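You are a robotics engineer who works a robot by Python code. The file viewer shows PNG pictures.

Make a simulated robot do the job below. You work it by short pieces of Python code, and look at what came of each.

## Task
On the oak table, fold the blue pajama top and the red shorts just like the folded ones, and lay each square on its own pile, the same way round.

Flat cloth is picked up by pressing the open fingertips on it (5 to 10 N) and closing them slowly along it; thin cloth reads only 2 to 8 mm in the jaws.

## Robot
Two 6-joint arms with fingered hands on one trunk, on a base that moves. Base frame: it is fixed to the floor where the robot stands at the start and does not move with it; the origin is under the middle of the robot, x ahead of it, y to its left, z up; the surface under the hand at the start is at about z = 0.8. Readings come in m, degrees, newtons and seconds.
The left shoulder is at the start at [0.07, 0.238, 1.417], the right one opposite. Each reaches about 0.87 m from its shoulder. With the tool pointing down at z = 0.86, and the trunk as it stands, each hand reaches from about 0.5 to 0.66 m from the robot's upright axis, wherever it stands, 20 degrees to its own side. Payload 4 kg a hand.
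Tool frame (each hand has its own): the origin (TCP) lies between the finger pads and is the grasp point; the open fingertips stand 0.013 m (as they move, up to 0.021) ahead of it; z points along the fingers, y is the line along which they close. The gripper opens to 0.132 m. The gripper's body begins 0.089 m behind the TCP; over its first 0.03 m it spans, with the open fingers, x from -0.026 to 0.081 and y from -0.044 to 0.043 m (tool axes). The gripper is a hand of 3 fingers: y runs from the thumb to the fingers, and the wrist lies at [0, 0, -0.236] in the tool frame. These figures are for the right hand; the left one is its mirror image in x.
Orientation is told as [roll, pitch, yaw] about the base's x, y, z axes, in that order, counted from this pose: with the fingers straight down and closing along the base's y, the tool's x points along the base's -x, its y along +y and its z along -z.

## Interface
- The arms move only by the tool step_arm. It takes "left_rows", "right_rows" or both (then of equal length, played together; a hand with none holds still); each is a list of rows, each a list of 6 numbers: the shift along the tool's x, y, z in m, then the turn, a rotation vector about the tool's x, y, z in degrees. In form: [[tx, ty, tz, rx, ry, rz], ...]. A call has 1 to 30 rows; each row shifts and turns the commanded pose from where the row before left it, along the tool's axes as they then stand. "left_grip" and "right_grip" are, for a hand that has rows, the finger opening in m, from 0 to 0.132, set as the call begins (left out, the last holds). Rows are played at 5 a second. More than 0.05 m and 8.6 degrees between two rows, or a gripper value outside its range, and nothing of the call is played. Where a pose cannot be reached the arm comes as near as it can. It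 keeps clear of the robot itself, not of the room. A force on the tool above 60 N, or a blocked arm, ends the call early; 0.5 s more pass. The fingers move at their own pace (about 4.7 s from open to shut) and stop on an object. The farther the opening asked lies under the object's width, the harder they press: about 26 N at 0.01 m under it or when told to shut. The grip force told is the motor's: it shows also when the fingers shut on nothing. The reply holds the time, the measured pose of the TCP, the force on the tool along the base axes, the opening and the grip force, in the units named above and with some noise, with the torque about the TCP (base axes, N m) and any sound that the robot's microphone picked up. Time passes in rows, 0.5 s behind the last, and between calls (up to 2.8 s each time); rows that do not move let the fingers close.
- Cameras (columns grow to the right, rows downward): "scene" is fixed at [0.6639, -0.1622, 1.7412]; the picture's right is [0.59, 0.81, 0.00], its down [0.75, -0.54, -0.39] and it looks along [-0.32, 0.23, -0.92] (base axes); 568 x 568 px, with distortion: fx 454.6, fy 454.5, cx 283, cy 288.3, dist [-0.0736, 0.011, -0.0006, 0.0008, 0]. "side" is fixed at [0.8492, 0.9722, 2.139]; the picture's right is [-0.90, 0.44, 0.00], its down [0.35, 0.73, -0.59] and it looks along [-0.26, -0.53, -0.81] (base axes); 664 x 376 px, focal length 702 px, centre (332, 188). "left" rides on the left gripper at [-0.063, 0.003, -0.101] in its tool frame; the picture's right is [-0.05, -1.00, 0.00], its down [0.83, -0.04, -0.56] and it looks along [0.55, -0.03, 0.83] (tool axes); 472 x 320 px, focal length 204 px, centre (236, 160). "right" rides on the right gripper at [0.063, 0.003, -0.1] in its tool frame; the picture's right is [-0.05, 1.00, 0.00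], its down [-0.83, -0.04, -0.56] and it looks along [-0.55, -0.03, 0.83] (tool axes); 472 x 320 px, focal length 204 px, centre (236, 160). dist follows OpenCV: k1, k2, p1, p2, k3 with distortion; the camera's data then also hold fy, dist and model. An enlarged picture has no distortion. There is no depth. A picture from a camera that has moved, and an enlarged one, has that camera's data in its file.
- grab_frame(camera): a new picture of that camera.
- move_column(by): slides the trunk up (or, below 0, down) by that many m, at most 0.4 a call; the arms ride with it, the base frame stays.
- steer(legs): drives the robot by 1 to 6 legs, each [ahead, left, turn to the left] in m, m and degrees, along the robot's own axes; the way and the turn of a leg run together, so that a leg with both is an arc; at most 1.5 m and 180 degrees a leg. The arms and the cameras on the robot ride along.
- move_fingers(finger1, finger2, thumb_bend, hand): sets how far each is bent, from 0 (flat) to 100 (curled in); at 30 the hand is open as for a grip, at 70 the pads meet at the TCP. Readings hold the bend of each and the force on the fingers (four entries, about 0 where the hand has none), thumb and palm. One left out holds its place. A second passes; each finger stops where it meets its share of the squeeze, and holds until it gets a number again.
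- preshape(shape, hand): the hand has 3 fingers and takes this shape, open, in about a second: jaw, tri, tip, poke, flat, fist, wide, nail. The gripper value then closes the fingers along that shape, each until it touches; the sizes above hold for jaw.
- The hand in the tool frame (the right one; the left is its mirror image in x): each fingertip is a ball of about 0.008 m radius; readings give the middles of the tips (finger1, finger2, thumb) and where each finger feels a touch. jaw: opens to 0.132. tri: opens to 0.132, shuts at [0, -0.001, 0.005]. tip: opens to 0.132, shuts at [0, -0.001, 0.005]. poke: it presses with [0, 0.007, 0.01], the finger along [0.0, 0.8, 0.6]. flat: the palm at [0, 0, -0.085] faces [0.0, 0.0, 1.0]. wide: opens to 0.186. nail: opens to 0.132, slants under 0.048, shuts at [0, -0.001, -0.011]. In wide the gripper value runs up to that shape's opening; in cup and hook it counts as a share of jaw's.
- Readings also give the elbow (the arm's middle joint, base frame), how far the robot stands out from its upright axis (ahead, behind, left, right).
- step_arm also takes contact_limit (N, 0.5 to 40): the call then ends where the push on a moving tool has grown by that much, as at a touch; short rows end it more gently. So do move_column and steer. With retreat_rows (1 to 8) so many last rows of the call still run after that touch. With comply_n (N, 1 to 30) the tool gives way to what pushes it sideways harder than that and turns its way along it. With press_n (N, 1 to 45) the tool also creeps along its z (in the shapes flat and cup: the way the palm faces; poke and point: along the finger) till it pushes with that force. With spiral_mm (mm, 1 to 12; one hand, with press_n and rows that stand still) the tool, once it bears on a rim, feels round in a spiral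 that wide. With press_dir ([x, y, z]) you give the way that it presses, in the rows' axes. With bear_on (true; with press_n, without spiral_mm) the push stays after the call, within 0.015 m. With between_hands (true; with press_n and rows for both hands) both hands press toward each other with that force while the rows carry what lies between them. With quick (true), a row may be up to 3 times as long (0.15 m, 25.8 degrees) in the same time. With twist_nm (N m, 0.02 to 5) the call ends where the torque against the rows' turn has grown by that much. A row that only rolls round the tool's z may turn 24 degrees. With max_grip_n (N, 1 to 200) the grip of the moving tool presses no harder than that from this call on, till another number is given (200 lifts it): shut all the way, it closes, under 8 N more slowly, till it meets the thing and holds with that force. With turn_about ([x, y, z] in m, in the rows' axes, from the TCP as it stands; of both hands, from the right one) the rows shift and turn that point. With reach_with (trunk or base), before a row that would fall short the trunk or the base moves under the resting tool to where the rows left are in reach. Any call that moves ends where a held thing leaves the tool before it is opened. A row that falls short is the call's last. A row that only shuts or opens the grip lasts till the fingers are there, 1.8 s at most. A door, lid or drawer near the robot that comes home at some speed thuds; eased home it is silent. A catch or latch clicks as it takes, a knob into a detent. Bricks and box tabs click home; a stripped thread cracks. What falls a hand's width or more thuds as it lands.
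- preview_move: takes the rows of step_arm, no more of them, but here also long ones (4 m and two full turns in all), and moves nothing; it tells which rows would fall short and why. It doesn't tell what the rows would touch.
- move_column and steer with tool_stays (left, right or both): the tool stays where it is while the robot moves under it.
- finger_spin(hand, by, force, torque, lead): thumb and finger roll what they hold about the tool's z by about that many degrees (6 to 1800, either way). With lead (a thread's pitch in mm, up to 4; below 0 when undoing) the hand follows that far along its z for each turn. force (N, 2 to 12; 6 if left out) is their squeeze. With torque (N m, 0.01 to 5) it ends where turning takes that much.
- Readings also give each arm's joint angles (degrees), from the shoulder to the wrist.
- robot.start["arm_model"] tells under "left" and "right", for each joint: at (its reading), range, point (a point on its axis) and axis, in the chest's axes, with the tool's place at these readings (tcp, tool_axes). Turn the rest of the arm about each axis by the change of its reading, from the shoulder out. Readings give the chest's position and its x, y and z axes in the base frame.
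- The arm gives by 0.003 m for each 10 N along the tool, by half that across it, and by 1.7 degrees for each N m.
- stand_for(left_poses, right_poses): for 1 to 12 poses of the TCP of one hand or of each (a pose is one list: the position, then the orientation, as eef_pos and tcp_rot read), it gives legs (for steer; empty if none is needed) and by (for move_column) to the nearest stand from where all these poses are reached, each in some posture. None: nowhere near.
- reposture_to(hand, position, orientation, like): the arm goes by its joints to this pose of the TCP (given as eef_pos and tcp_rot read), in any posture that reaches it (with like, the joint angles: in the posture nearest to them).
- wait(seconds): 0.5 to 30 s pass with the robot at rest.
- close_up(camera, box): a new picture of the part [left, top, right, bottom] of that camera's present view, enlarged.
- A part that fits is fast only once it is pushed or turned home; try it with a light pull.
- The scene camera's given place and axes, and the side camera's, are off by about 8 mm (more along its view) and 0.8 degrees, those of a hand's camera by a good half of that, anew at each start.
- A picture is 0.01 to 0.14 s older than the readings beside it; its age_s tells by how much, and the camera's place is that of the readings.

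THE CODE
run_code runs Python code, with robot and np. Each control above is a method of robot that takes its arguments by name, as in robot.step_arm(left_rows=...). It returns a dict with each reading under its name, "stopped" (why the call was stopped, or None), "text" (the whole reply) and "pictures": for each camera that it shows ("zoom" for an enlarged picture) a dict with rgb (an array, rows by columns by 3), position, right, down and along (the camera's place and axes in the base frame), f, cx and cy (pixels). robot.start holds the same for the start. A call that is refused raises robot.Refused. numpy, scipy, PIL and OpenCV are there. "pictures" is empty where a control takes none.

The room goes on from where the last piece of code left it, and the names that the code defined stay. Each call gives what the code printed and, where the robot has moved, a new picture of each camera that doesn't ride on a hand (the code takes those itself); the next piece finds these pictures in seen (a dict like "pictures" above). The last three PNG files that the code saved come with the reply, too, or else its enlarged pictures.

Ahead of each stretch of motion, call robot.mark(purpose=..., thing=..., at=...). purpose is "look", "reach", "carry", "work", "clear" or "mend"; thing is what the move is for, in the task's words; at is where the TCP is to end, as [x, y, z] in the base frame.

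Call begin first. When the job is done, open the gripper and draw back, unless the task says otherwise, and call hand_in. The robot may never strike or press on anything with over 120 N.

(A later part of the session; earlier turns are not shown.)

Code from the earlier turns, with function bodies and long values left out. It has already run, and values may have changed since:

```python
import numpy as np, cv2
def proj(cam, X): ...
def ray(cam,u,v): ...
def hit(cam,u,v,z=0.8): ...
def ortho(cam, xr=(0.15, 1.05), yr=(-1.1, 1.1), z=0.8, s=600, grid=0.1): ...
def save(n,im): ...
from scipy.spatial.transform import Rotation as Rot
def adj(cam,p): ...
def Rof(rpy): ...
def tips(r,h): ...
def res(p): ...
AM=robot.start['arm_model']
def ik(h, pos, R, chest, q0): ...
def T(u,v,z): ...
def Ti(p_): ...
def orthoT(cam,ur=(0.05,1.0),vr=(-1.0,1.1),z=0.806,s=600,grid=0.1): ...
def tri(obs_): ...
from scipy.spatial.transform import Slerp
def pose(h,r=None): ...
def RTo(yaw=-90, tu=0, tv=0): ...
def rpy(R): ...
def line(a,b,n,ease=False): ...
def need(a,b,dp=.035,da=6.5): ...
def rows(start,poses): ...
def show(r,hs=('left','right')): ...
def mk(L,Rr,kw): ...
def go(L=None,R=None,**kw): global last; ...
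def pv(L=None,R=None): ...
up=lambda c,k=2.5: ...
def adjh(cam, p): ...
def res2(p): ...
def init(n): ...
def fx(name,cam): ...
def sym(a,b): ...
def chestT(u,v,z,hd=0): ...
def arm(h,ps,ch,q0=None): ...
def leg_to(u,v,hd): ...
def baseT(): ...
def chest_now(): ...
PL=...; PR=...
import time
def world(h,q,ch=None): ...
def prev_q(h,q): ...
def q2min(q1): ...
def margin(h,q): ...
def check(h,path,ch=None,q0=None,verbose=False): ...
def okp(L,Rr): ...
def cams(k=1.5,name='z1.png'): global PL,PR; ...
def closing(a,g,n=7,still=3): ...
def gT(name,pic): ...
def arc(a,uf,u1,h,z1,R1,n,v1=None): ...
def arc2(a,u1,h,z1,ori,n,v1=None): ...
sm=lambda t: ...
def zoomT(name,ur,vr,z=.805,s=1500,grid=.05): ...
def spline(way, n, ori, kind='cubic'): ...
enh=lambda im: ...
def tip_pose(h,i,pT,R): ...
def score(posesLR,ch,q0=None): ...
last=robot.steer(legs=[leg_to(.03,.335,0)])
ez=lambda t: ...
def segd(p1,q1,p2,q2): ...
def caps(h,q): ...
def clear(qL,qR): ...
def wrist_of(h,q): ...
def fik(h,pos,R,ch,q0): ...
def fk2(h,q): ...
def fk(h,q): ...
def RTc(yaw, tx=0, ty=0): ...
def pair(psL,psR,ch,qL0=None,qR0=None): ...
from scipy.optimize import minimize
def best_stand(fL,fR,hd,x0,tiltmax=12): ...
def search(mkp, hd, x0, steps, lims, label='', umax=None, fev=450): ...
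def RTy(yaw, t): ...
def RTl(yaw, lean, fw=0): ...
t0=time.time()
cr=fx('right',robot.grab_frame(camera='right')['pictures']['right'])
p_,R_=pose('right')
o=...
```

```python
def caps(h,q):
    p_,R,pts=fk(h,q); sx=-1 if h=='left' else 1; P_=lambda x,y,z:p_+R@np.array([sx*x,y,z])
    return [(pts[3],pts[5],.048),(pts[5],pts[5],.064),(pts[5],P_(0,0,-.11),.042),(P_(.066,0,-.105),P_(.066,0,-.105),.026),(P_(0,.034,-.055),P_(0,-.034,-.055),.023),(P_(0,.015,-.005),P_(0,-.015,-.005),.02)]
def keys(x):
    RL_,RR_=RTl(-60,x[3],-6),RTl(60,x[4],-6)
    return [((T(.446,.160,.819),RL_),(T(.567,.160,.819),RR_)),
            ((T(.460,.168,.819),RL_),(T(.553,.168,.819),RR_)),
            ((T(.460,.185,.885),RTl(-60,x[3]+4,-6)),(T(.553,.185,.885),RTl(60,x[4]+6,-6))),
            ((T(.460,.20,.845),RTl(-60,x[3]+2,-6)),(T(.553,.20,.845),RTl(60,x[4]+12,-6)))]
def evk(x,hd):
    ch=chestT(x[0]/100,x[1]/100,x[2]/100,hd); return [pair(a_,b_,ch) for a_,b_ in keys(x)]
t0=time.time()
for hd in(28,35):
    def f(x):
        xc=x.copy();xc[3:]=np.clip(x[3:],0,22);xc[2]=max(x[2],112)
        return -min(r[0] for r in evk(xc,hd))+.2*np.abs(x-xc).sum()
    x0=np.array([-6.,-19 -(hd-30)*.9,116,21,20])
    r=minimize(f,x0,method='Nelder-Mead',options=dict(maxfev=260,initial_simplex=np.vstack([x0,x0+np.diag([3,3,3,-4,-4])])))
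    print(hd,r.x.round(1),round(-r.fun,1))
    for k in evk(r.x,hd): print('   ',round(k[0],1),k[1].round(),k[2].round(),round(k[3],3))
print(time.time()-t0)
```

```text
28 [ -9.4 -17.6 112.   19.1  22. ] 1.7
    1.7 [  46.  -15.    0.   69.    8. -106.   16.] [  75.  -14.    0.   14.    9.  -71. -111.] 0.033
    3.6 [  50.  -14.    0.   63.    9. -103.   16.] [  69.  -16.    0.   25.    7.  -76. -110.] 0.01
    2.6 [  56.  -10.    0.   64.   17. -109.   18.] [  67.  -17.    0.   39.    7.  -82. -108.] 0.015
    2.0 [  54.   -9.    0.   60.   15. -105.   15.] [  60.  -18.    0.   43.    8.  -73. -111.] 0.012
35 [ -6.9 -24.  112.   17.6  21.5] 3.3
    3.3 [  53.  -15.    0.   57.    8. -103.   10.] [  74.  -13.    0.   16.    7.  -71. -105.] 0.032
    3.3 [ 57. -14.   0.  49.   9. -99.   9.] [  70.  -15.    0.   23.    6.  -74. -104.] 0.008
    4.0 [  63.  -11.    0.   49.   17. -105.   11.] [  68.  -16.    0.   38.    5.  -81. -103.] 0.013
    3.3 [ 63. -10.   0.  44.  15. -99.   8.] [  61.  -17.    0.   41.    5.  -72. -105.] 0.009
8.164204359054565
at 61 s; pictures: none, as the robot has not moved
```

```python
def q2min(q1): return np.interp(q1,[15,30,45,60,68],[-9,-12,-16,-20,-22])
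def margin(h,q):
    rg=np.array(AM[h]['range'],float); rg[1,0]=q2min(q[0]); m=np.minimum(q-rg[:,0],rg[:,1]-q); m[2]=999
    m[3]=min(rg[3,1]-q[3],(0.634-0.6388*np.cos(np.radians(max(q[3]-11,0)/2)))*300)
    return m
def keys(x,yl=-70,yr=-108):
    RL_,RR_=RTl(yl,x[3],-6),RTl(yr,-x[4],-6)
    return [((T(.447,.157,.819),RL_),(T(.569,.165,.819),RR_)),
            ((T(.462,.162,.819),RL_),(T(.556,.169,.819),RR_)),
            ((T(.462,.18,.885),RTl(yl,x[3]+4,-6)),(T(.556,.187,.885),RTl(yr,-x[4]-5,-6))),
            ((T(.462,.195,.845),RTl(yl,x[3]+2,-6)),(T(.556,.202,.845),RTl(yr,-x[4]-9,-6)))]
t0=time.time();sol={}
for hd in(22,30,38):
    def f(x):
        xc=x.copy();xc[3:]=np.clip(x[3:],0,22);xc[2]=max(x[2],114)
        return -min(r[0] for r in evk(xc,hd))+.2*np.abs(x-xc).sum()
    x0=np.array([-6.,-19 -(hd-30)*.9,117,21,20])
    r=minimize(f,x0,method='Nelder-Mead',options=dict(maxfev=300,initial_simplex=np.vstack([x0,x0+np.diag([3,3,3,-4,-4])])))
    print(hd,r.x.round(1),round(-r.fun,1));sol[hd]=r.x
    for k in evk(r.x,hd): print('   ',round(k[0],1),k[1].round(),k[2].round(),round(k[3],3))
print(time.time()-t0)
```

```text
22 [-10.8  -9.5 114.1  21.4  19.8] -1.5
    -1.5 [  41.  -16.    0.   73.    8. -106.   12.] [ 62. -18.   0.  35.  -2. -79.  55.] 0.02
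    -1.5 [  44.  -16.    0.   68.    9. -104.   12.] [ 59. -19.   0.  41.  -4. -81.  56.] -0.004
    -0.1 [  50.  -12.    0.   71.   18. -110.   16.] [ 60. -20.   0.  48.  -1. -86.  57.] 0.001
    -1.3 [  48.  -11.    0.   67.   16. -106.   12.] [ 56. -20.   0.  46.   0. -77.  56.] 0.002
30 [ -8.4 -18.  115.7  22.   22. ] -1.0
    2.4 [  47.  -14.    0.   61.   13. -102.    4.] [ 61. -17.   0.  34.  -3. -74.  62.] 0.02
    -1.0 [ 50. -13.   0.  54.  14. -99.   4.] [ 58. -18.   0.  39.  -5. -76.  63.] -0.003
    0.5 [  56.  -10.    0.   56.   21. -105.    6.] [ 59. -19.   0.  47.  -3. -81.  64.] 0.003
    -0.3 [  55.   -9.    0.   51.   19. -100.    3.] [ 56. -19.   0.  44.  -2. -71.  63.] 0.003
38 [ -5.3 -24.1 116.6  22.   22. ] -1.0
    3.7 [ 53. -14.   0.  47.  14. -97.  -3.] [ 57. -15.   0.  39.  -5. -75.  68.] 0.02
    -1.0 [ 59. -14.   0.  37.  15. -92.  -4.] [ 55. -16.   0.  42.  -7. -76.  69.] -0.002
    1.1 [ 65. -11.   0.  37.  22. -99.  -2.] [ 57. -17.   0.  50.  -5. -81.  69.] 0.003
    0.1 [ 67. -10.   0.  26.  21. -90.  -7.] [ 54. -17.   0.  46.  -5. -71.  69.] 0.003
11.382389068603516
at 61 s; pictures: none, as the robot has not moved
```

```python
def keys(x,yl=-68,yr=-68):
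    RL_,RR_=RTl(yl,x[3],-6),RTl(yr,-x[4],-6)
    return [((T(.441,.156,.819),RL_),(T(.574,.160,.819),RR_)),
            ((T(.455,.162,.819),RL_),(T(.560,.155,.819),RR_)),
            ((T(.455,.18,.885),RTl(yl,x[3]+4,-6)),(T(.560,.173,.885),RTl(yr,-x[4]-5,-6))),
            ((T(.455,.195,.845),RTl(yl,x[3]+2,-6)),(T(.560,.188,.845),RTl(yr,-x[4]-9,-6)))]
t0=time.time();sol={}
for hd in(25,32,40):
    def f(x):
        xc=x.copy();xc[3:]=np.clip(x[3:],0,20);xc[2]=max(x[2],115)
        return -min(r[0] for r in evk(xc,hd))+.2*np.abs(x-xc).sum()
    x0=np.array([-3.,-17 -(hd-30)*.9,118,19,19])
    r=minimize(f,x0,method='Nelder-Mead',options=dict(maxfev=300,initial_simplex=np.vstack([x0,x0+np.diag([3,3,3,-4,-4])])))
    print(hd,r.x.round(1),round(-r.fun,1));sol[hd]=r.x
    for k in evk(r.x,hd): print('   ',round(k[0],1),k[1].round(),k[2].round(),round(k[3],3))
print(time.time()-t0)
```

```text
25 [ -3.2 -15.4 118.8  20.   20. ] -0.1
    -0.1 [  29.  -12.    0.   87.   10. -109.    7.] [ 62. -18.   0.  25.   9. -77.  18.] 0.055
    -0.1 [  31.  -11.    0.   83.   11. -108.    7.] [ 55. -19.   0.  38.   6. -83.  19.] 0.042
    0.0 [  37.   -7.    0.   86.   21. -115.   12.] [ 59. -19.   0.  42.  12. -89.  21.] 0.042
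    1.6 [  35.   -5.    0.   82.   19. -110.    9.] [ 60. -18.   0.  32.  17. -78.  18.] 0.042
32 [ -1.1 -21.1 119.2  19.5  19.8] 1.0
    1.0 [  33.  -12.    0.   79.   11. -108.    1.] [ 60. -16.   0.  29.   8. -77.  23.] 0.055
    1.0 [  36.  -11.    0.   74.   11. -106.    1.] [ 54. -17.   0.  40.   6. -82.  24.] 0.041
    1.8 [  42.   -7.    0.   76.   20. -113.    5.] [ 57. -17.   0.  45.  11. -88.  26.] 0.042
    2.7 [  41.   -6.    0.   71.   18. -107.    1.] [ 58. -16.   0.  35.  16. -77.  23.] 0.042
40 [  1.5 -27.3 116.9  20.   20. ] 3.2
    3.2 [  42.  -12.    0.   68.   12. -108.   -5.] [ 59. -14.   0.  37.   7. -81.  30.] 0.055
    3.2 [  45.  -12.    0.   62.   13. -105.   -5.] [ 54. -15.   0.  45.   5. -85.  31.] 0.041
    3.8 [  52.   -8.    0.   62.   21. -111.   -2.] [ 58. -15.   0.  48.  10. -89.  33.] 0.042
    4.8 [  51.   -8.    0.   56.   19. -106.   -6.] [ 58. -14.   0.  41.  15. -80.  30.] 0.042
11.450296401977539
at 61 s; pictures: none, as the robot has not moved
```

```python
hd=42
def f(x):
    xc=x.copy();xc[3:]=np.clip(x[3:],0,20);xc[2]=max(x[2],116)
    return -min(r[0] for r in evk(xc,hd))+.2*np.abs(x-xc).sum()
x0=np.array([2.,-28.5,117,20,20])
r=minimize(f,x0,method='Nelder-Mead',options=dict(maxfev=250,initial_simplex=np.vstack([x0,x0+np.diag([2,2,2,-3,-3])])));X3=r.x;X3[3:]=np.clip(X3[3:],0,20)
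print(X3.round(1),round(-r.fun,1))
K3=evk(X3,hd)
for k in K3: print('   ',round(k[0],1),k[1].round(),k[2].round(),round(k[3],3))
def slp(Ra,Rb): 
    s=Slerp([0,1],Rot.from_matrix([Ra,Rb])); return lambda t:s(float(np.clip(t,0,1))).as_matrix()
a,b=pose('left'),pose('right')
tL=world('left',K3[0][1]);tR=world('right',K3[0][2]);print(Ti(tL[0]),Ti(tR[0]))
n=16
oL,oR=slp(a[1],tL[1]),slp(b[1],tR[1])
L=spline([Ti(a[0]),(Ti(a[0])+Ti(tL[0]))/2+[.02,.01,0],Ti(tL[0])],n,lambda t:oL(sm(t)))
Rr=spline([Ti(b[0]),Ti(b[0])+[.012,0,.045],(Ti(b[0])+Ti(tR[0]))/2+[.015,-.015,.02],Ti(tR[0])],n,lambda t:oR(sm(t)))
check('left',L);check('right',Rr);okp(L,Rr)
```

```text
[  2.3 -29.  116.   20.   20. ] 3.8
    3.8 [  45.  -12.    0.   65.   13. -108.   -6.] [ 59. -14.   0.  38.   7. -82.  32.] 0.055
    3.8 [  48.  -12.    0.   59.   13. -105.   -6.] [ 55. -15.   0.  46.   5. -86.  32.] 0.041
    4.2 [  55.   -9.    0.   57.   21. -111.   -4.] [ 59. -15.   0.  49.  10. -90.  34.] 0.042
    5.3 [  55.   -8.    0.   52.   19. -105.   -7.] [ 58. -14.   0.  42.  14. -80.  32.] 0.042
[0.63876573 0.38093226 1.09888545] [0.73992479 0.2945911  1.09890493]
left margin (3.8, 15, 2) bad [] end [  45.  -12.    0.   65.   13. -108.   -6.]
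right margin (3.6, 8, 2) bad [] end [ 59. -14.   0.  38.   7. -82.  32.]
every row is in reach
at 61 s; pictures: scene, side
```

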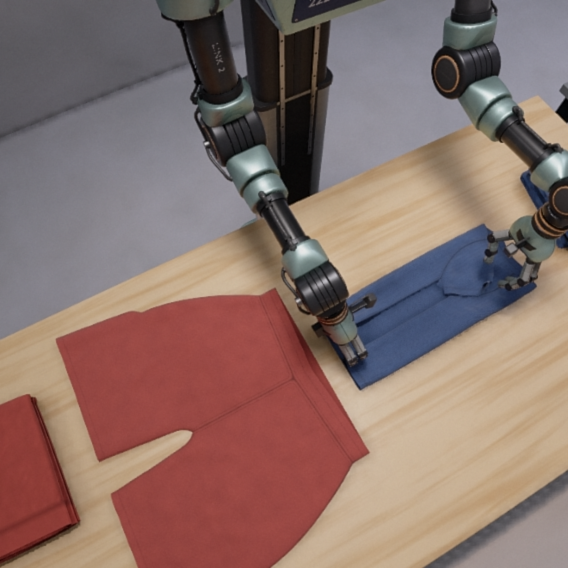

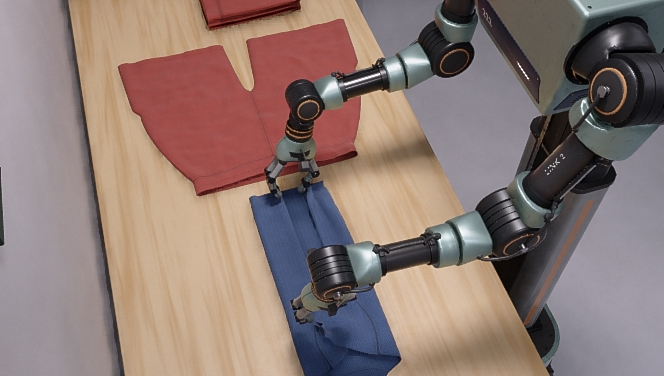

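```python
robot.mark(purpose='reach',thing='blue pajama top',at=T(.441,.156,.83).tolist())
go(L,Rr,left_grip=.034,right_grip=.034)
ok=okp([world('left',k[1]) for k in K3[1:]],[world('right',k[2]) for k in K3[1:]])
if ok:
    lg=leg_to(X3[0]/100,X3[1]/100,hd);print(lg)
    last=robot.steer(legs=[lg]);show(last);print(baseT())
    zz,o=zoomT('scene',(.35,.65),(.08,.68),s=2000,grid=.02);save('z1.png',o)
    zz,o=zoomT('side',(.35,.65),(.08,.68),s=2000,grid=.02);save('z2.png',o)
```

```text
t 64.5 stopped None base [0.0744, 0.3252, -8.3] chest [0.0783, 0.3235, 1.4399]
left T [0.6388 0.3803 1.0994] rpy [6.0, -19.9, -118.3] F [-0.2, 0.7, -0.4] w 0.0341 gf 0.0 q [44.2, -12.9, 0.0, 66.5, 12.0, -108.6, -6.2] ff [0.0, 0.0, 0.0, 0.1, 0.0, 0.1]
right T [0.739  0.2959 1.1007] rpy [6.5, 20.2, -117.9] F [-0.4, 0.0, -0.7] w 0.0341 gf 0.0 q [56.1, -13.6, 0.0, 44.4, 6.4, -85.1, 31.6] ff [0.1, 0.1, 0.0, 0.1, 0.1, 0.1]
every row is in reach
[-0.23185289069404869, -0.5925980873037842, 42.150000000000006]
t 68.7 stopped None base [-0.0158, -0.2887, 34.0] chest [-0.009, -0.2872, 1.4399]
left T [0.4498 0.1577 1.099 ] rpy [6.0, -19.9, -76.2] F [-0.6, 0.1, -0.3] w 0.0341 gf 0.0 q [44.1, -12.9, 0.0, 66.5, 12.1, -108.6, -6.2] ff [0.0, 0.0, 0.1, 0.1, 0.0, 0.0]
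right T [0.5809 0.161  1.1004] rpy [6.5, 20.3, -75.9] F [-0.1, 0.0, -1.2] w 0.0341 gf 0.0 q [55.9, -13.6, 0.0, 44.8, 6.4, -85.2, 31.6] ff [0.1, 0.0, 0.1, 0.1, 0.0, 0.0]
(np.float64(0.0253), np.float64(-0.288), 42.15)
at 69 s; pictures: scene, side, z1.png, z2.png
```

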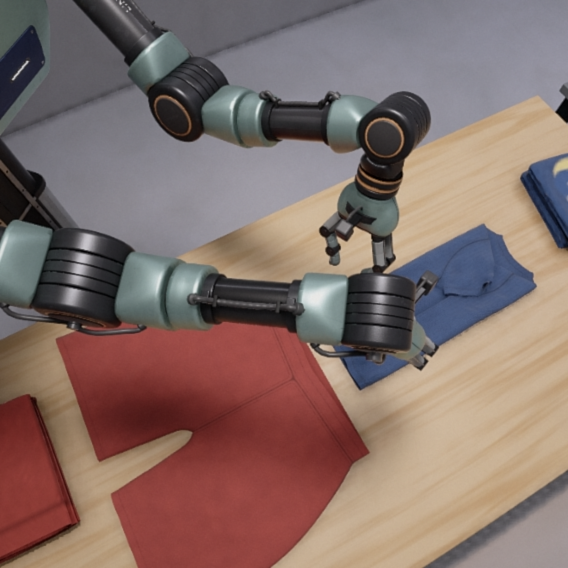

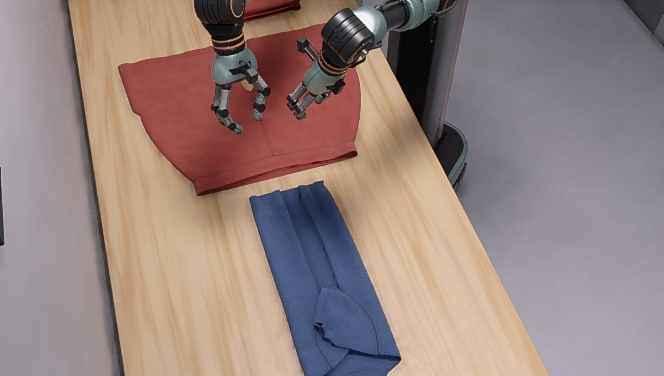

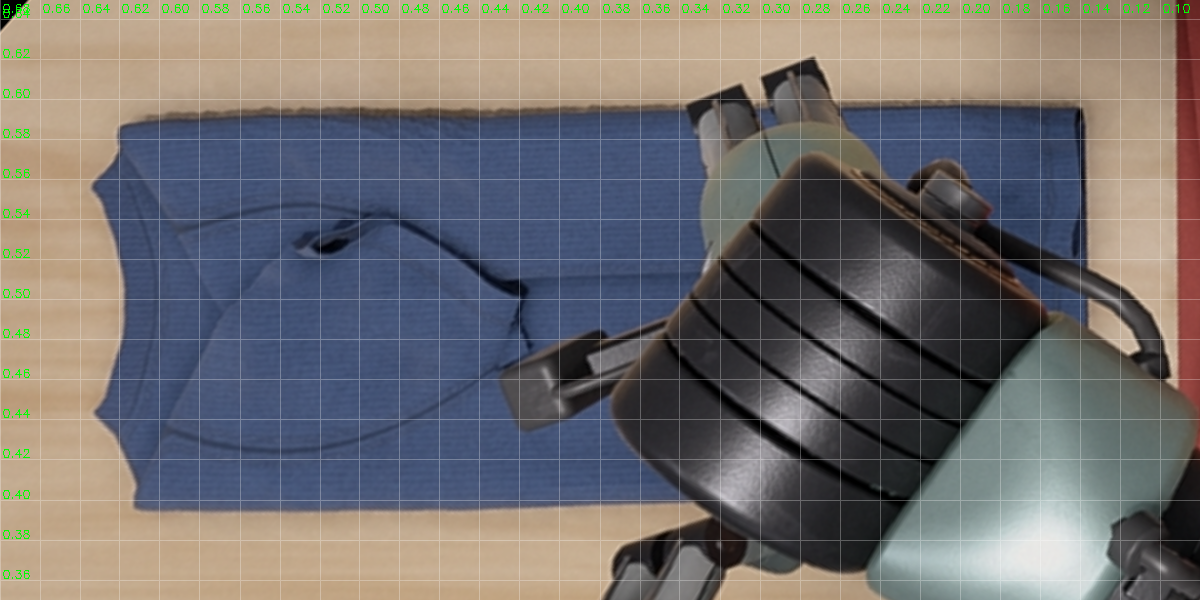

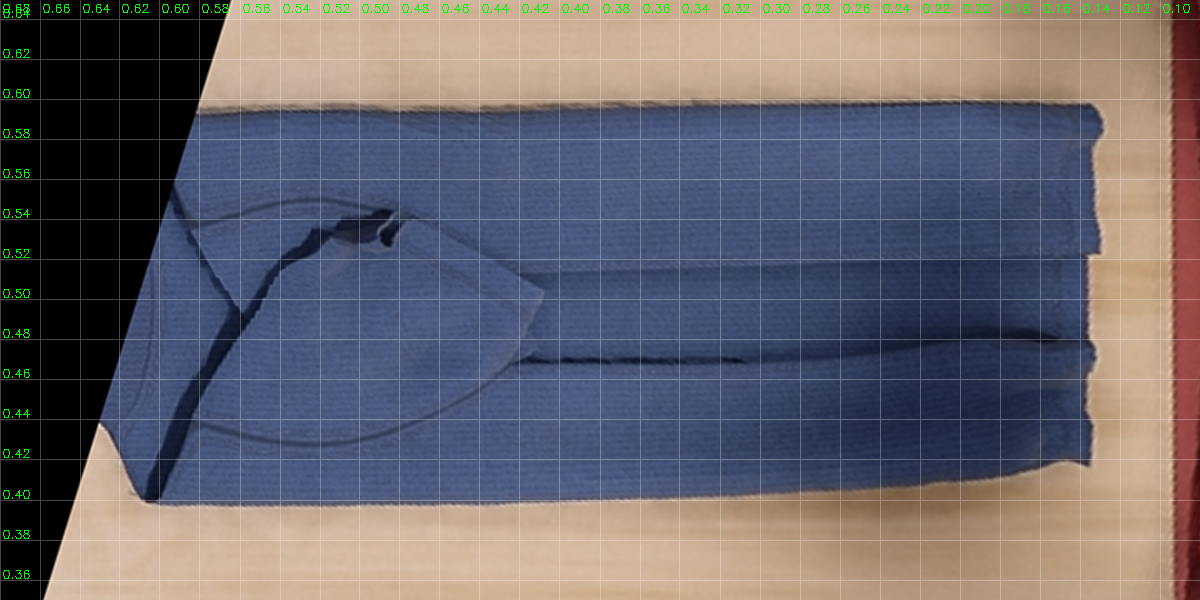

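```python
robot.mark(purpose='reach',thing='blue pajama top',at=T(.441,.158,.845).tolist())
last=robot.move_column(by=-.255);show(last)
print([Ti(t).round(4).tolist() for h in('left','right') for t in tips(last,h)])
cams()
save('z2.png',np.hstack([orthoT(fx('left',PL),ur=(.38,.63),vr=(.06,.26),z=.808,s=3000,grid=.02),orthoT(fx('right',PR),ur=(.38,.63),vr=(.06,.26),z=.808,s=3000,grid=.02)]))
```

```text
t 72.4 stopped None base [-0.0158, -0.2888, 34.0] chest [-0.01, -0.2878, 1.1851]
left T [0.4492 0.1576 0.8446] rpy [6.0, -19.9, -76.2] F [-0.8, -0.3, -0.5] w 0.0341 gf 0.1 q [44.2, -12.8, 0.0, 66.3, 12.1, -108.5, -6.2] ff [0.1, 0.0, 0.0, 0.0, 0.1, 0.0]
right T [0.5802 0.161  0.8468] rpy [6.5, 20.3, -75.8] F [0.2, -0.7, -0.7] w 0.0341 gf 0.0 q [56.1, -13.6, 0.0, 44.6, 6.4, -85.2, 31.6] ff [0.0, 0.0, 0.0, 0.0, 0.0, 0.0]
[[0.4764, 0.1557, 0.8459], [0.4687, 0.1767, 0.8383], [0.426, 0.1451, 0.8384], [0.5989, 0.1818, 0.8486], [0.6079, 0.1602, 0.8415], [0.5564, 0.1538, 0.8404]]
at 72 s; pictures: scene, side, z1.png, z2.png
```

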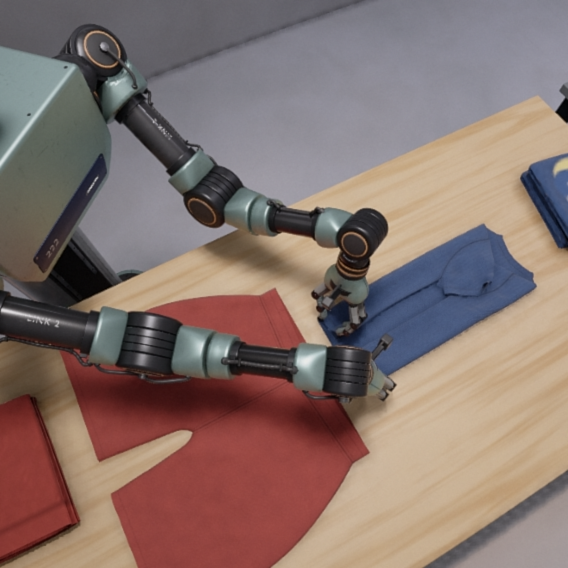

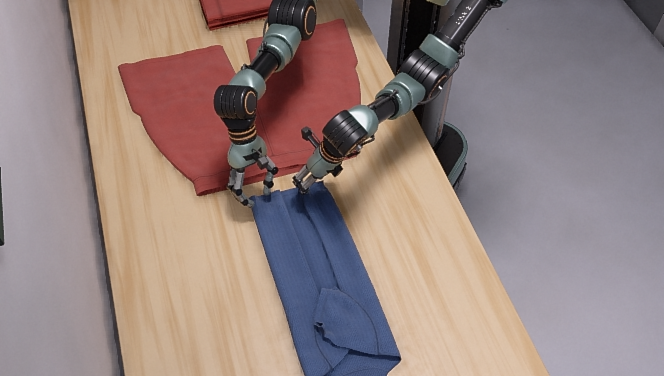

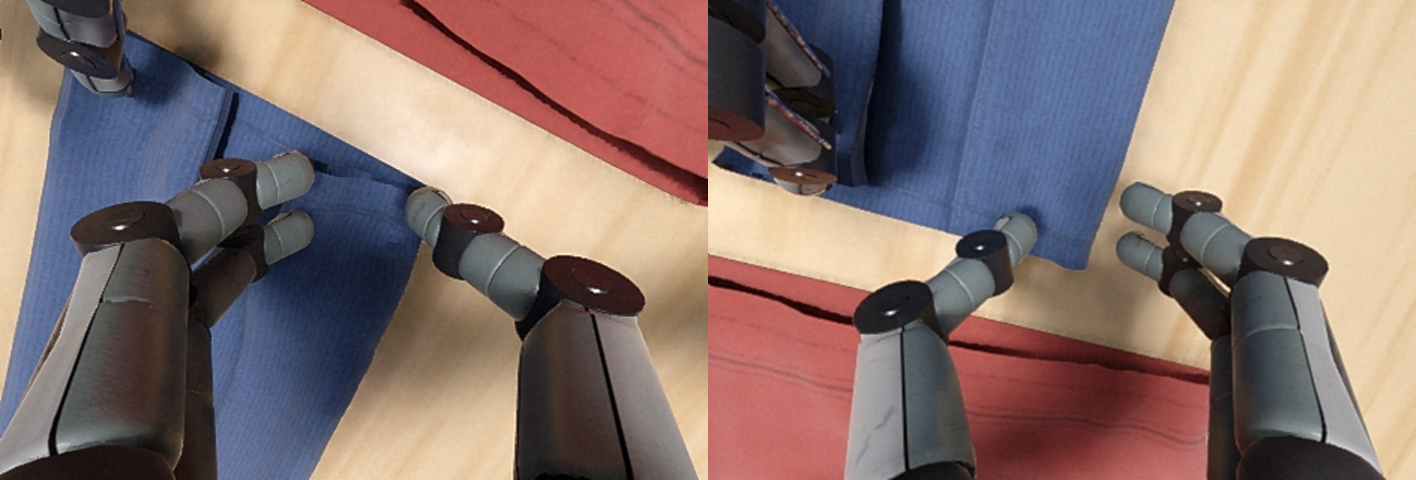

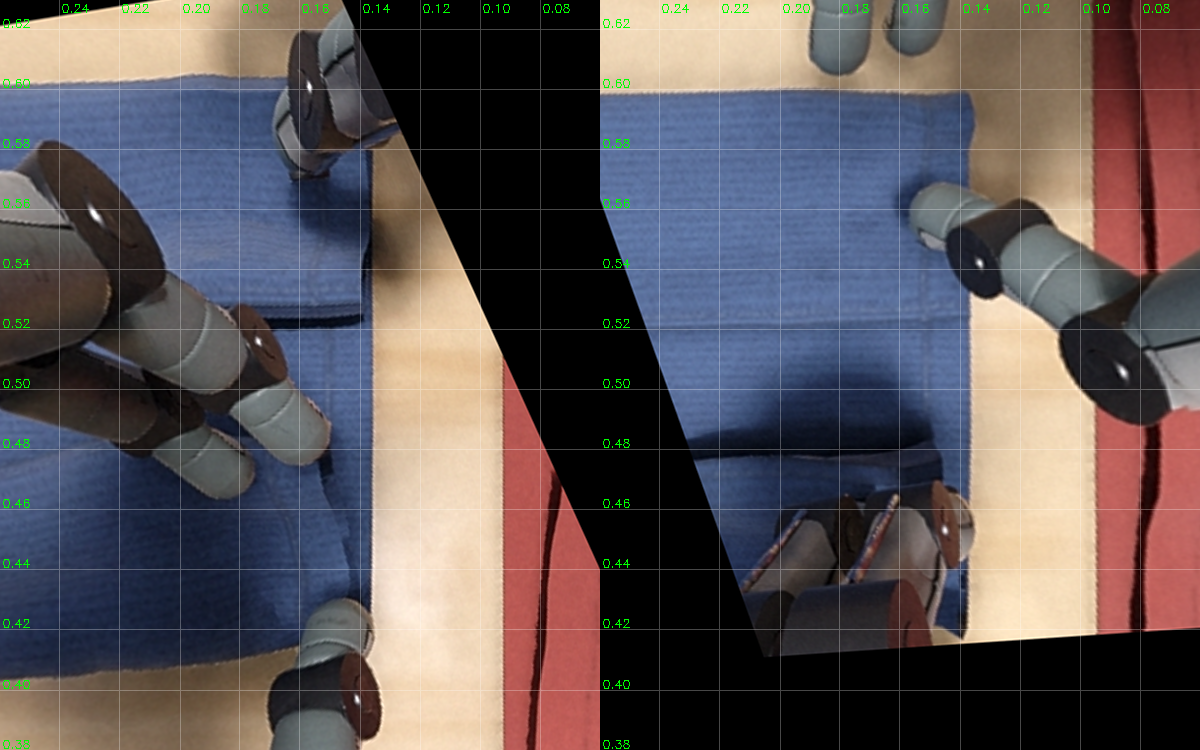

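```python
RL_,RR_=RTl(-68,20,-6),RTl(-68,-20,-6)
a,b=pose('left'),pose('right')
gL=tip_pose('left',2,(.4165,.153,.8125),RL_);gR=tip_pose('right',1,(.5975,.157,.8125),RR_)
hL=(gL[0]+[0,0,.016],RL_);hR=(gR[0]+[0,0,.016],RR_)
L=line(a,hL,2)+line(hL,gL,2);Rr=line(b,hR,2)+line(hR,gR,2)
cL=(gL[0]+RL_@[0,.018,0]-[0,0,.004],RL_);cR=(gR[0]+RR_@[0,-.015,0]-[0,0,.004],RR_)
print(pair(gL,gR,chest_now())[:4],pair(cL,cR,chest_now())[:4])
if okp(L+[cL],Rr+[cR]):
    robot.mark(purpose='reach',thing='blue pajama top',at=gL[0].tolist())
    go(L,Rr)
    a,b=pose('left'),pose('right')
    go([a]*5,[b]*5,press_n=7)
    print([Ti(t).round(4).tolist() for h in('left','right') for t in tips(last,h)])
    print(last['left_wrist_torque'],last['right_wrist_torque'])
    cams()
```

```text
(np.float64(4.2576345298474765), array([  42.56534987,  -10.9189901 ,    0.        ,   64.07782109,
         13.32769744, -105.2933069 ,   -7.99470438]), array([ 54.0417893 , -14.08941261,   0.        ,  42.39665537,
         5.68878662, -81.85193325,  31.54970471]), np.float64(0.0601428964825289)) (np.float64(2.0163526255319058), array([  46.58670068,  -10.81503625,    0.        ,   56.49552461,
         13.732     , -101.61892526,   -8.26152565]), array([ 49.93903096, -15.27144668,   0.        ,  48.58834772,
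         4.0839484 , -84.06143954,  31.82681371]), np.float64(0.03322805106109132))
every row is in reach
t 74.3 stopped None base [-0.0158, -0.2888, 34.0] chest [-0.0108, -0.2882, 1.1852]
left T [0.4402 0.1657 0.8183] rpy [6.0, -19.9, -76.2] F [-0.5, 0.0, 0.9] w 0.0341 gf 0.1 q [42.4, -11.2, 0.0, 64.9, 12.9, -105.7, -8.0] ff [0.0, 0.0, 0.0, 0.1, 0.0, 0.0]
right T [0.5699 0.1579 0.8198] rpy [5.9, 20.0, -76.1] F [-0.2, -0.5, 4.9] w 0.0337 gf 0.0 q [53.6, -14.1, 0.0, 44.3, 5.7, -83.1, 31.4] ff [0.0, 0.0, 0.0, 0.0, 0.1, 0.0]
t 75.8 stopped None base [-0.0158, -0.2888, 34.0] chest [-0.0121, -0.2891, 1.1852]
left T [0.4411 0.1653 0.8174] rpy [6.3, -19.7, -76.3] F [-2.5, 1.1, 7.2] w 0.0332 gf 0.1 q [42.6, -11.3, 0.0, 64.3, 12.7, -105.1, -8.1] ff [0.1, 0.0, 0.0, 0.1, 2.7, 0.1]
right T [0.5698 0.1583 0.8195] rpy [6.0, 20.1, -76.0] F [0.6, -2.0, 8.1] w 0.0343 gf 0.1 q [54.0, -14.1, 0.0, 43.3, 5.8, -82.5, 31.4] ff [0.1, 0.0, 0.0, 0.1, 0.0, 0.1]
[[0.4683, 0.1635, 0.8187], [0.4598, 0.1843, 0.8112], [0.418, 0.1529, 0.8111], [0.5885, 0.1791, 0.821], [0.5974, 0.1574, 0.8141], [0.5459, 0.151, 0.8133]]
[0.1, -0.08, 0.03] [-0.07, 0.22, 0.06]
at 76 s; pictures: scene, side, z1.png
```

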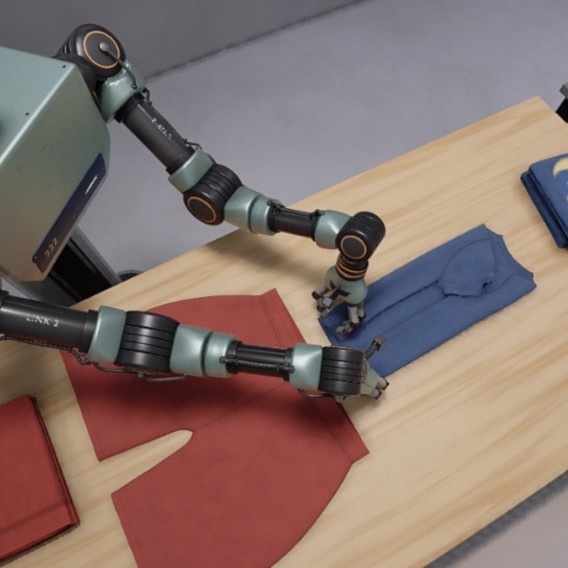

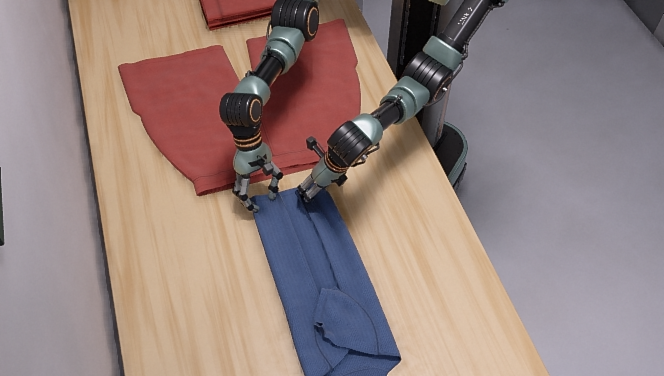

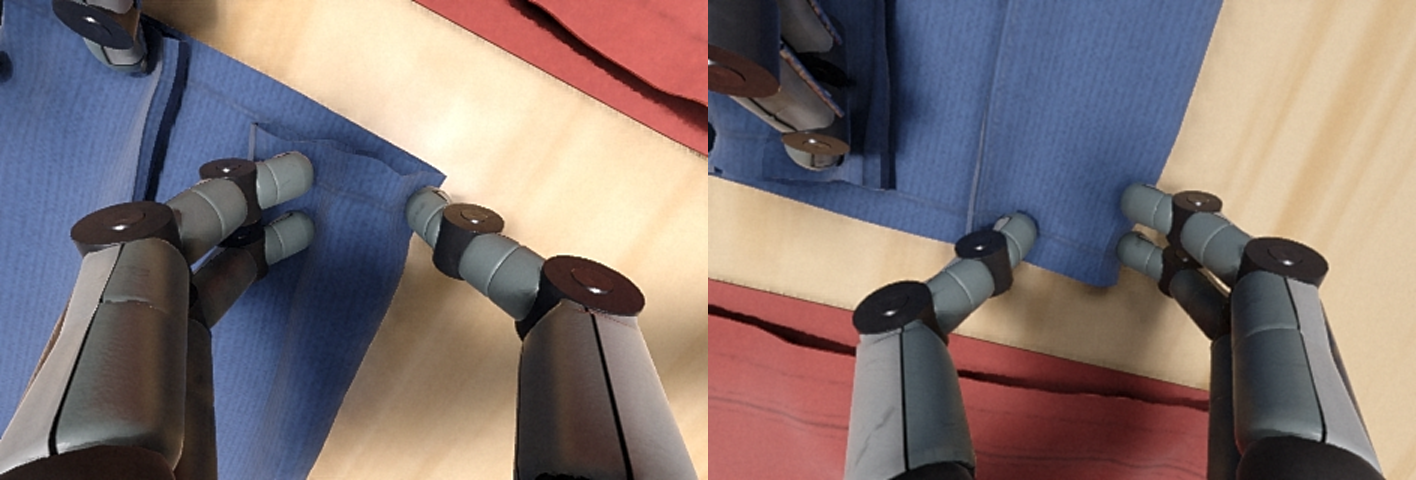

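```python
a,b=pose('left'),pose('right')
dl=T(np.cos(np.radians(22)),np.sin(np.radians(22)),0)
gL=(a[0]+dl*.017,RTl(-68,20,-6.5));gR=(b[0]-dl*.014,RTl(-68,-20,-4.5))
robot.mark(purpose='work',thing='blue pajama top',at=gL[0].tolist())
go(closing(a,gL,6,2),closing(b,gR,6,2),press_n=7,left_grip=0,right_grip=0)
print([Ti(t).round(4).tolist() for h in('left','right') for t in tips(last,h)])
cams()
z5_=robot.close_up(camera='side',box=[235,160,345,235])['pictures']['zoom'];save('z3.png',up(z5_,2))
```

```text
t 77.9 stopped None base [-0.0158, -0.2888, 34.0] chest [-0.0115, -0.2888, 1.1851]
left T [0.4576 0.1716 0.8182] rpy [6.7, -20.4, -76.4] F [-1.0, -0.6, 6.5] w 0.0 gf 25.8 q [46.2, -11.0, 0.0, 58.0, 14.0, -101.9, -8.1] ff [0.0, 0.0, 0.1, 0.1, 0.1, 0.0]
right T [0.5577 0.1543 0.8181] rpy [5.0, 20.2, -76.2] F [1.2, 1.0, 7.1] w 0.0 gf 26.0 q [51.4, -14.8, 0.0, 47.7, 5.4, -85.1, 31.8] ff [0.1, 0.1, 0.0, 0.1, 0.1, 0.0]
[[0.4699, 0.1623, 0.818], [0.4606, 0.1843, 0.8113], [0.4538, 0.1682, 0.813], [0.5589, 0.1699, 0.8168], [0.5725, 0.1492, 0.8103], [0.5518, 0.1537, 0.8142]]
at 78 s; pictures: scene, side, z1.png, z3.png
```

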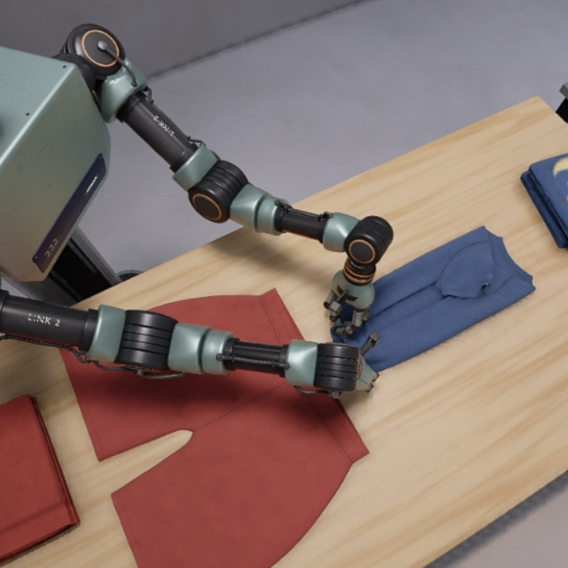

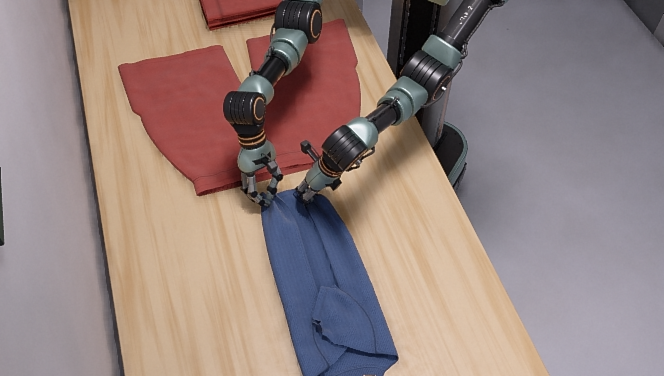

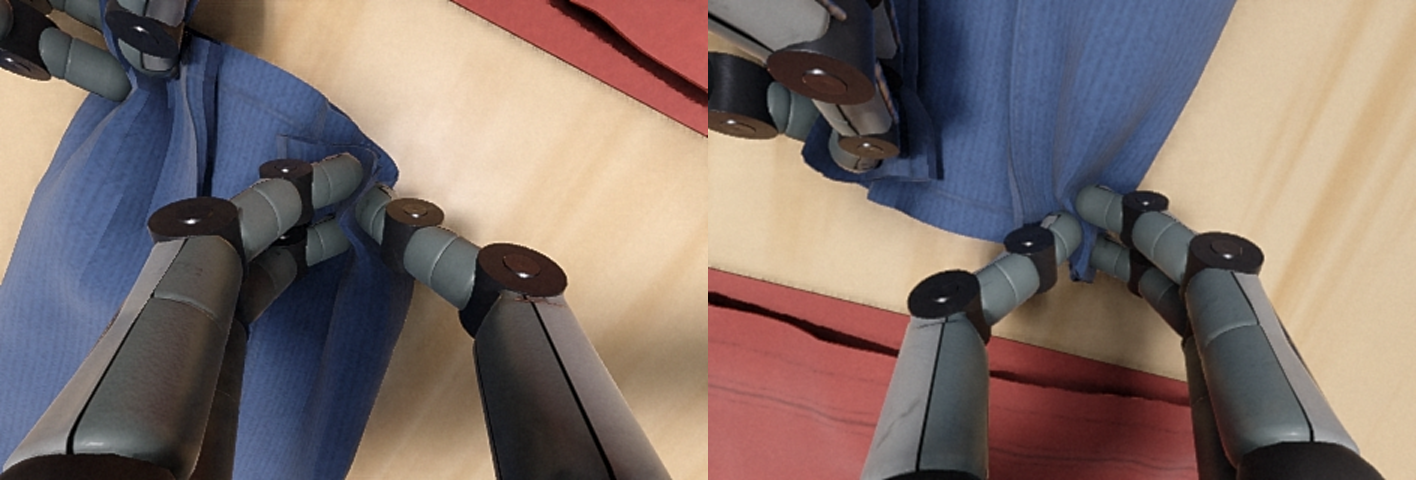

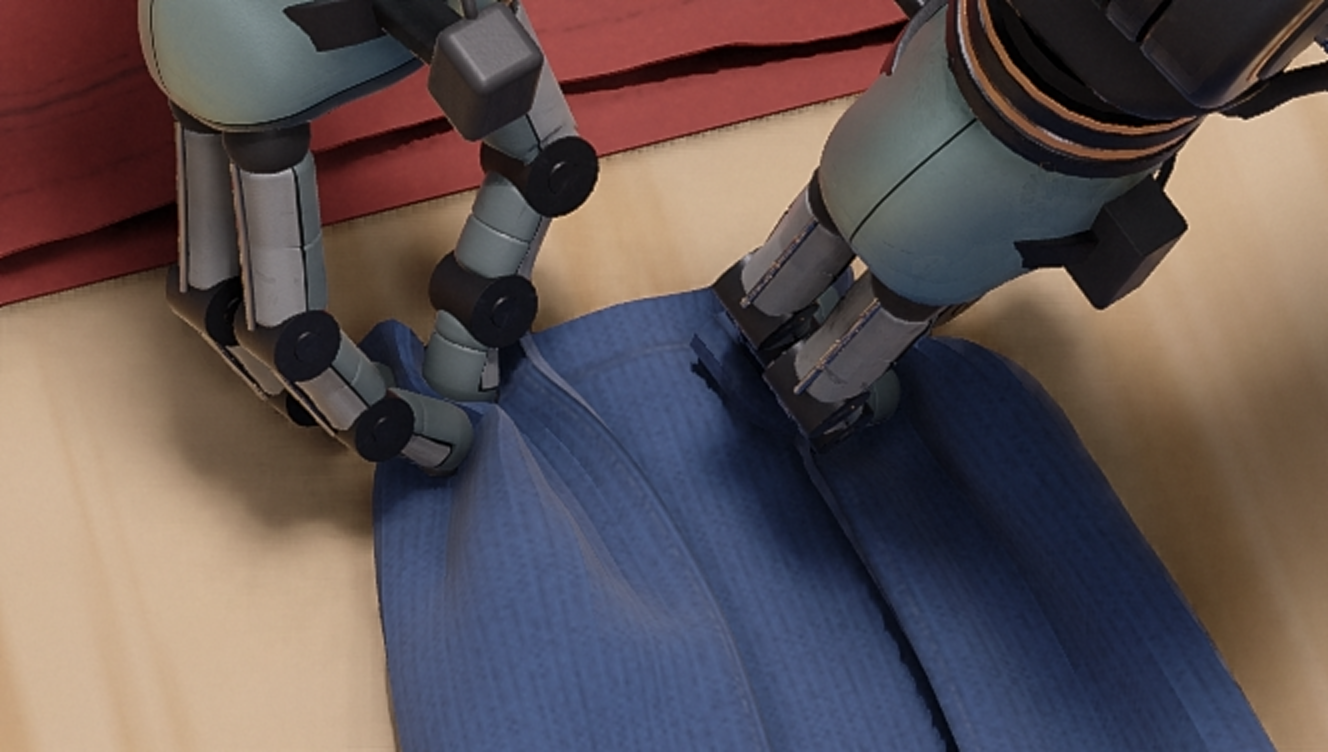

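```python
a,b=pose('left'),pose('right')
pa,pb=Ti(a[0]),Ti(b[0])
n=7
L=spline([pa,pa+[0,.006,.035],pa+[0,.022,.075]],n,slp(a[1],RTl(-68,25,-6)))
Rr=spline([pb,pb+[0,.008,.035],pb+[.002,.026,.075]],n,slp(b[1],RTl(-68,-26,-6)))
check('left',L);check('right',Rr)
if okp(L,Rr):
    robot.mark(purpose='work',thing='blue pajama top',at=T(.458,.60,.845).tolist())
    go(L,Rr)
    cams()
    z5_=robot.close_up(camera='side',box=[200,150,420,376])['pictures']['zoom'];save('z3.png',up(z5_,2))
    zz,o=zoomT('scene',(.35,.65),(.08,.68),s=2000,grid=.02);save('z2.png',o)
```

```text
left margin (6.2, 0, 2) bad [] end [  55.   -7.    0.   54.   23. -108.   -5.]
right margin (3.2, 0, 2) bad [] end [ 57. -15.   0.  49.  10. -88.  34.]
every row is in reach
t 79.9 stopped None base [-0.0158, -0.2888, 34.0] chest [-0.0097, -0.2873, 1.1851]
left T [0.4577 0.1942 0.8891] rpy [5.6, -24.8, -75.9] F [-0.4, -0.2, -0.4] w 0.0 gf 26.4 q [54.2, -7.4, 0.0, 56.0, 22.3, -109.1, -5.1] ff [0.0, 0.1, 0.0, 0.0, 0.0, 0.1]
right T [0.5592 0.181  0.8879] rpy [5.3, 25.8, -76.4] F [-0.1, -0.4, -0.9] w 0.0 gf 25.9 q [56.3, -15.0, 0.0, 49.9, 10.5, -88.5, 34.1] ff [0.1, 0.0, 0.1, 0.0, 0.0, 0.1]
at 80 s; pictures: scene, side, z1.png, z3.png, z2.png
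```

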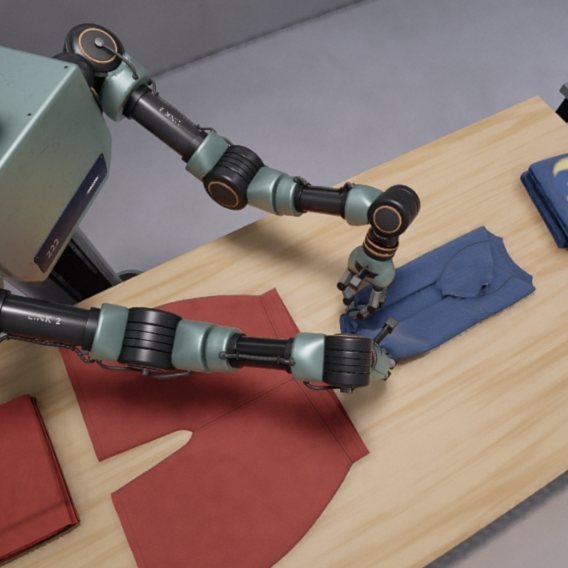

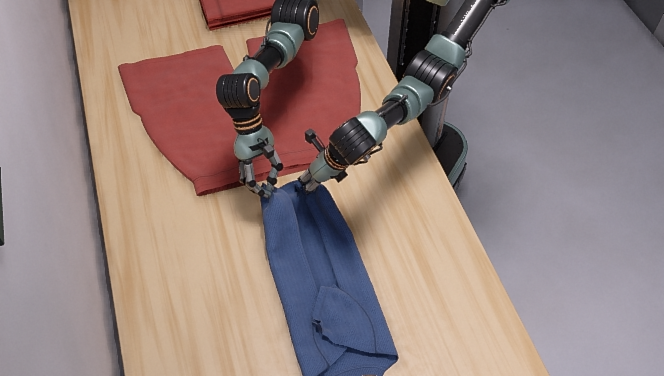

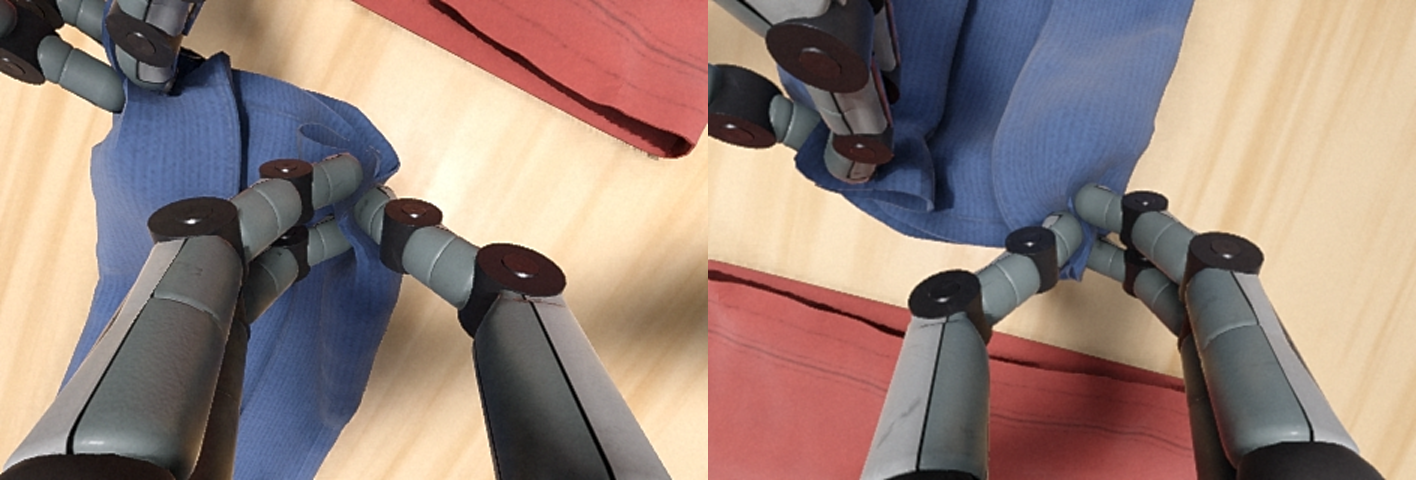

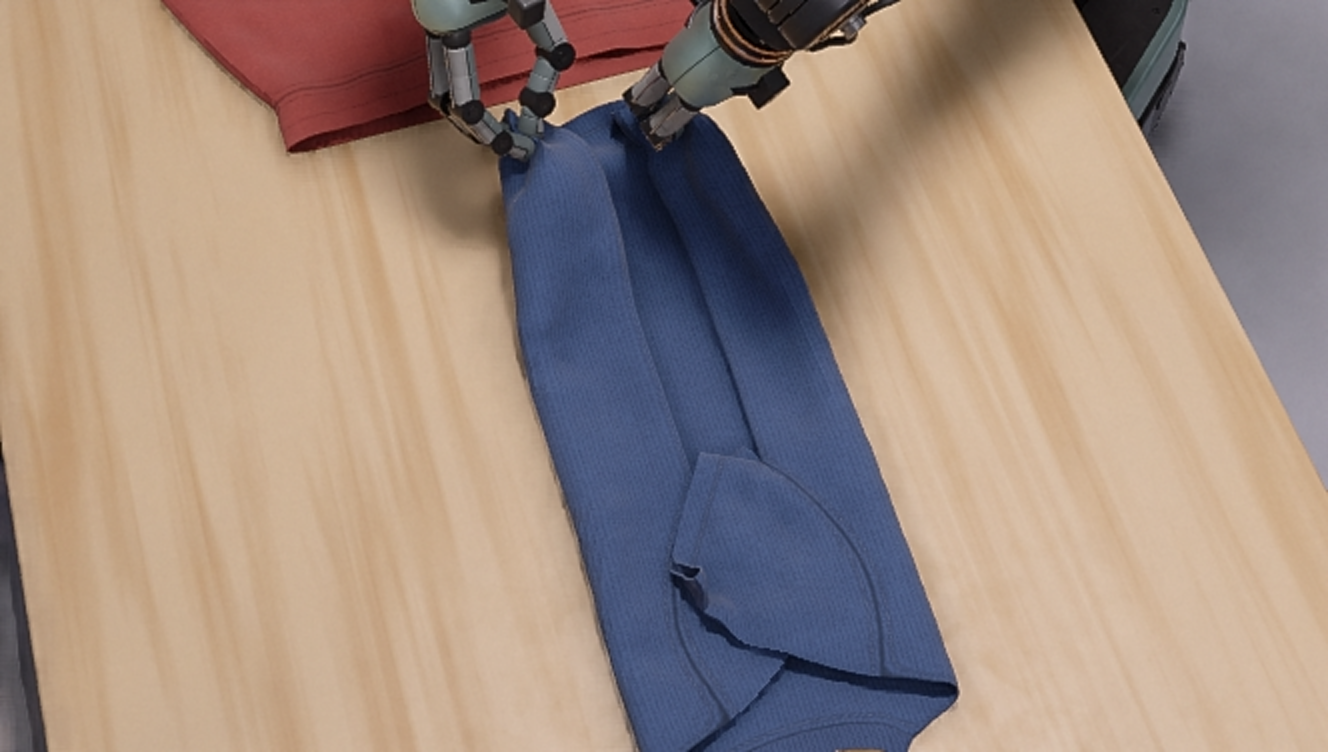

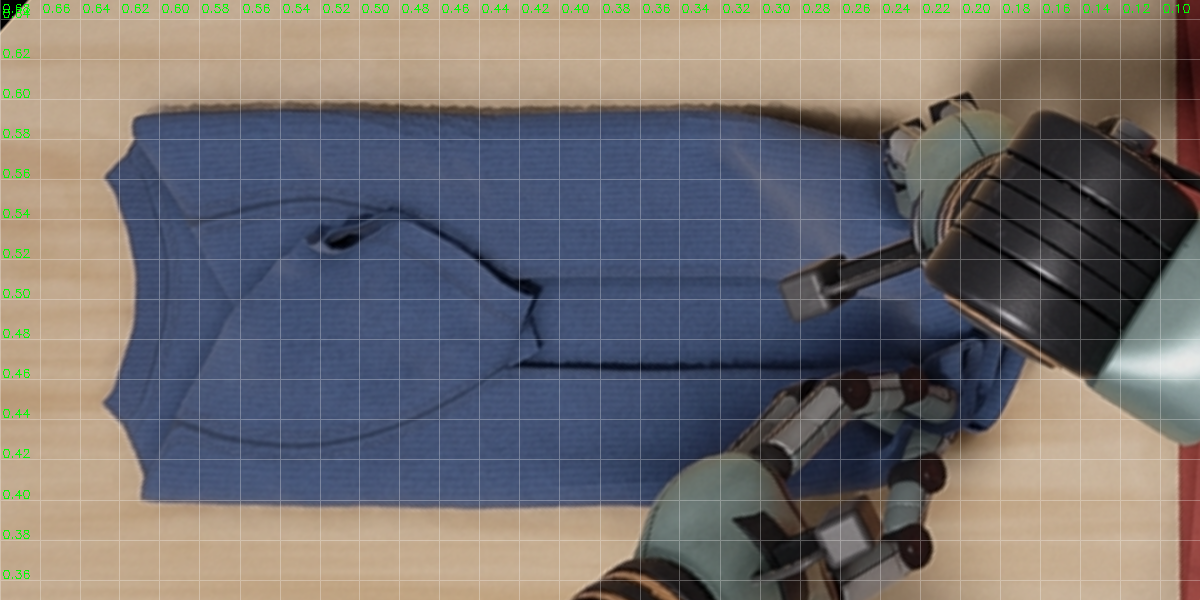

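```python
bu,bv,bh=baseT()
last=robot.steer(legs=[leg_to(bu-.006,bv+.17,bh)]);show(last);print(baseT())
cams()
z5_=robot.close_up(camera='side',box=[200,150,420,376])['pictures']['zoom'];save('z3.png',up(z5_,2))
zz,o=zoomT('scene',(.35,.65),(.08,.68),s=2000,grid=.02);save('z2.png',o)
```

```text
t 82.3 stopped None base [0.0053, -0.1227, 33.8] chest [0.0076, -0.1203, 1.1851]
left T [0.451  0.3616 0.8894] rpy [5.5, -24.9, -75.9] F [-1.0, -0.5, -0.7] w 0.0 gf 26.1 q [54.2, -7.4, 0.0, 56.0, 22.4, -109.2, -5.0] ff [0.0, 0.0, 0.0, 0.1, 0.0, 0.0]
right T [0.5528 0.3482 0.8879] rpy [5.3, 25.8, -76.4] F [0.0, -0.2, -0.5] w 0.0 gf 26.2 q [56.2, -14.9, 0.0, 50.2, 10.5, -88.6, 34.1] ff [0.0, 0.1, 0.0, 0.1, 0.0, 0.0]
(np.float64(0.0226), np.float64(-0.1207), 41.95)
at 82 s; pictures: scene, side, z1.png, z3.png, z2.png
```

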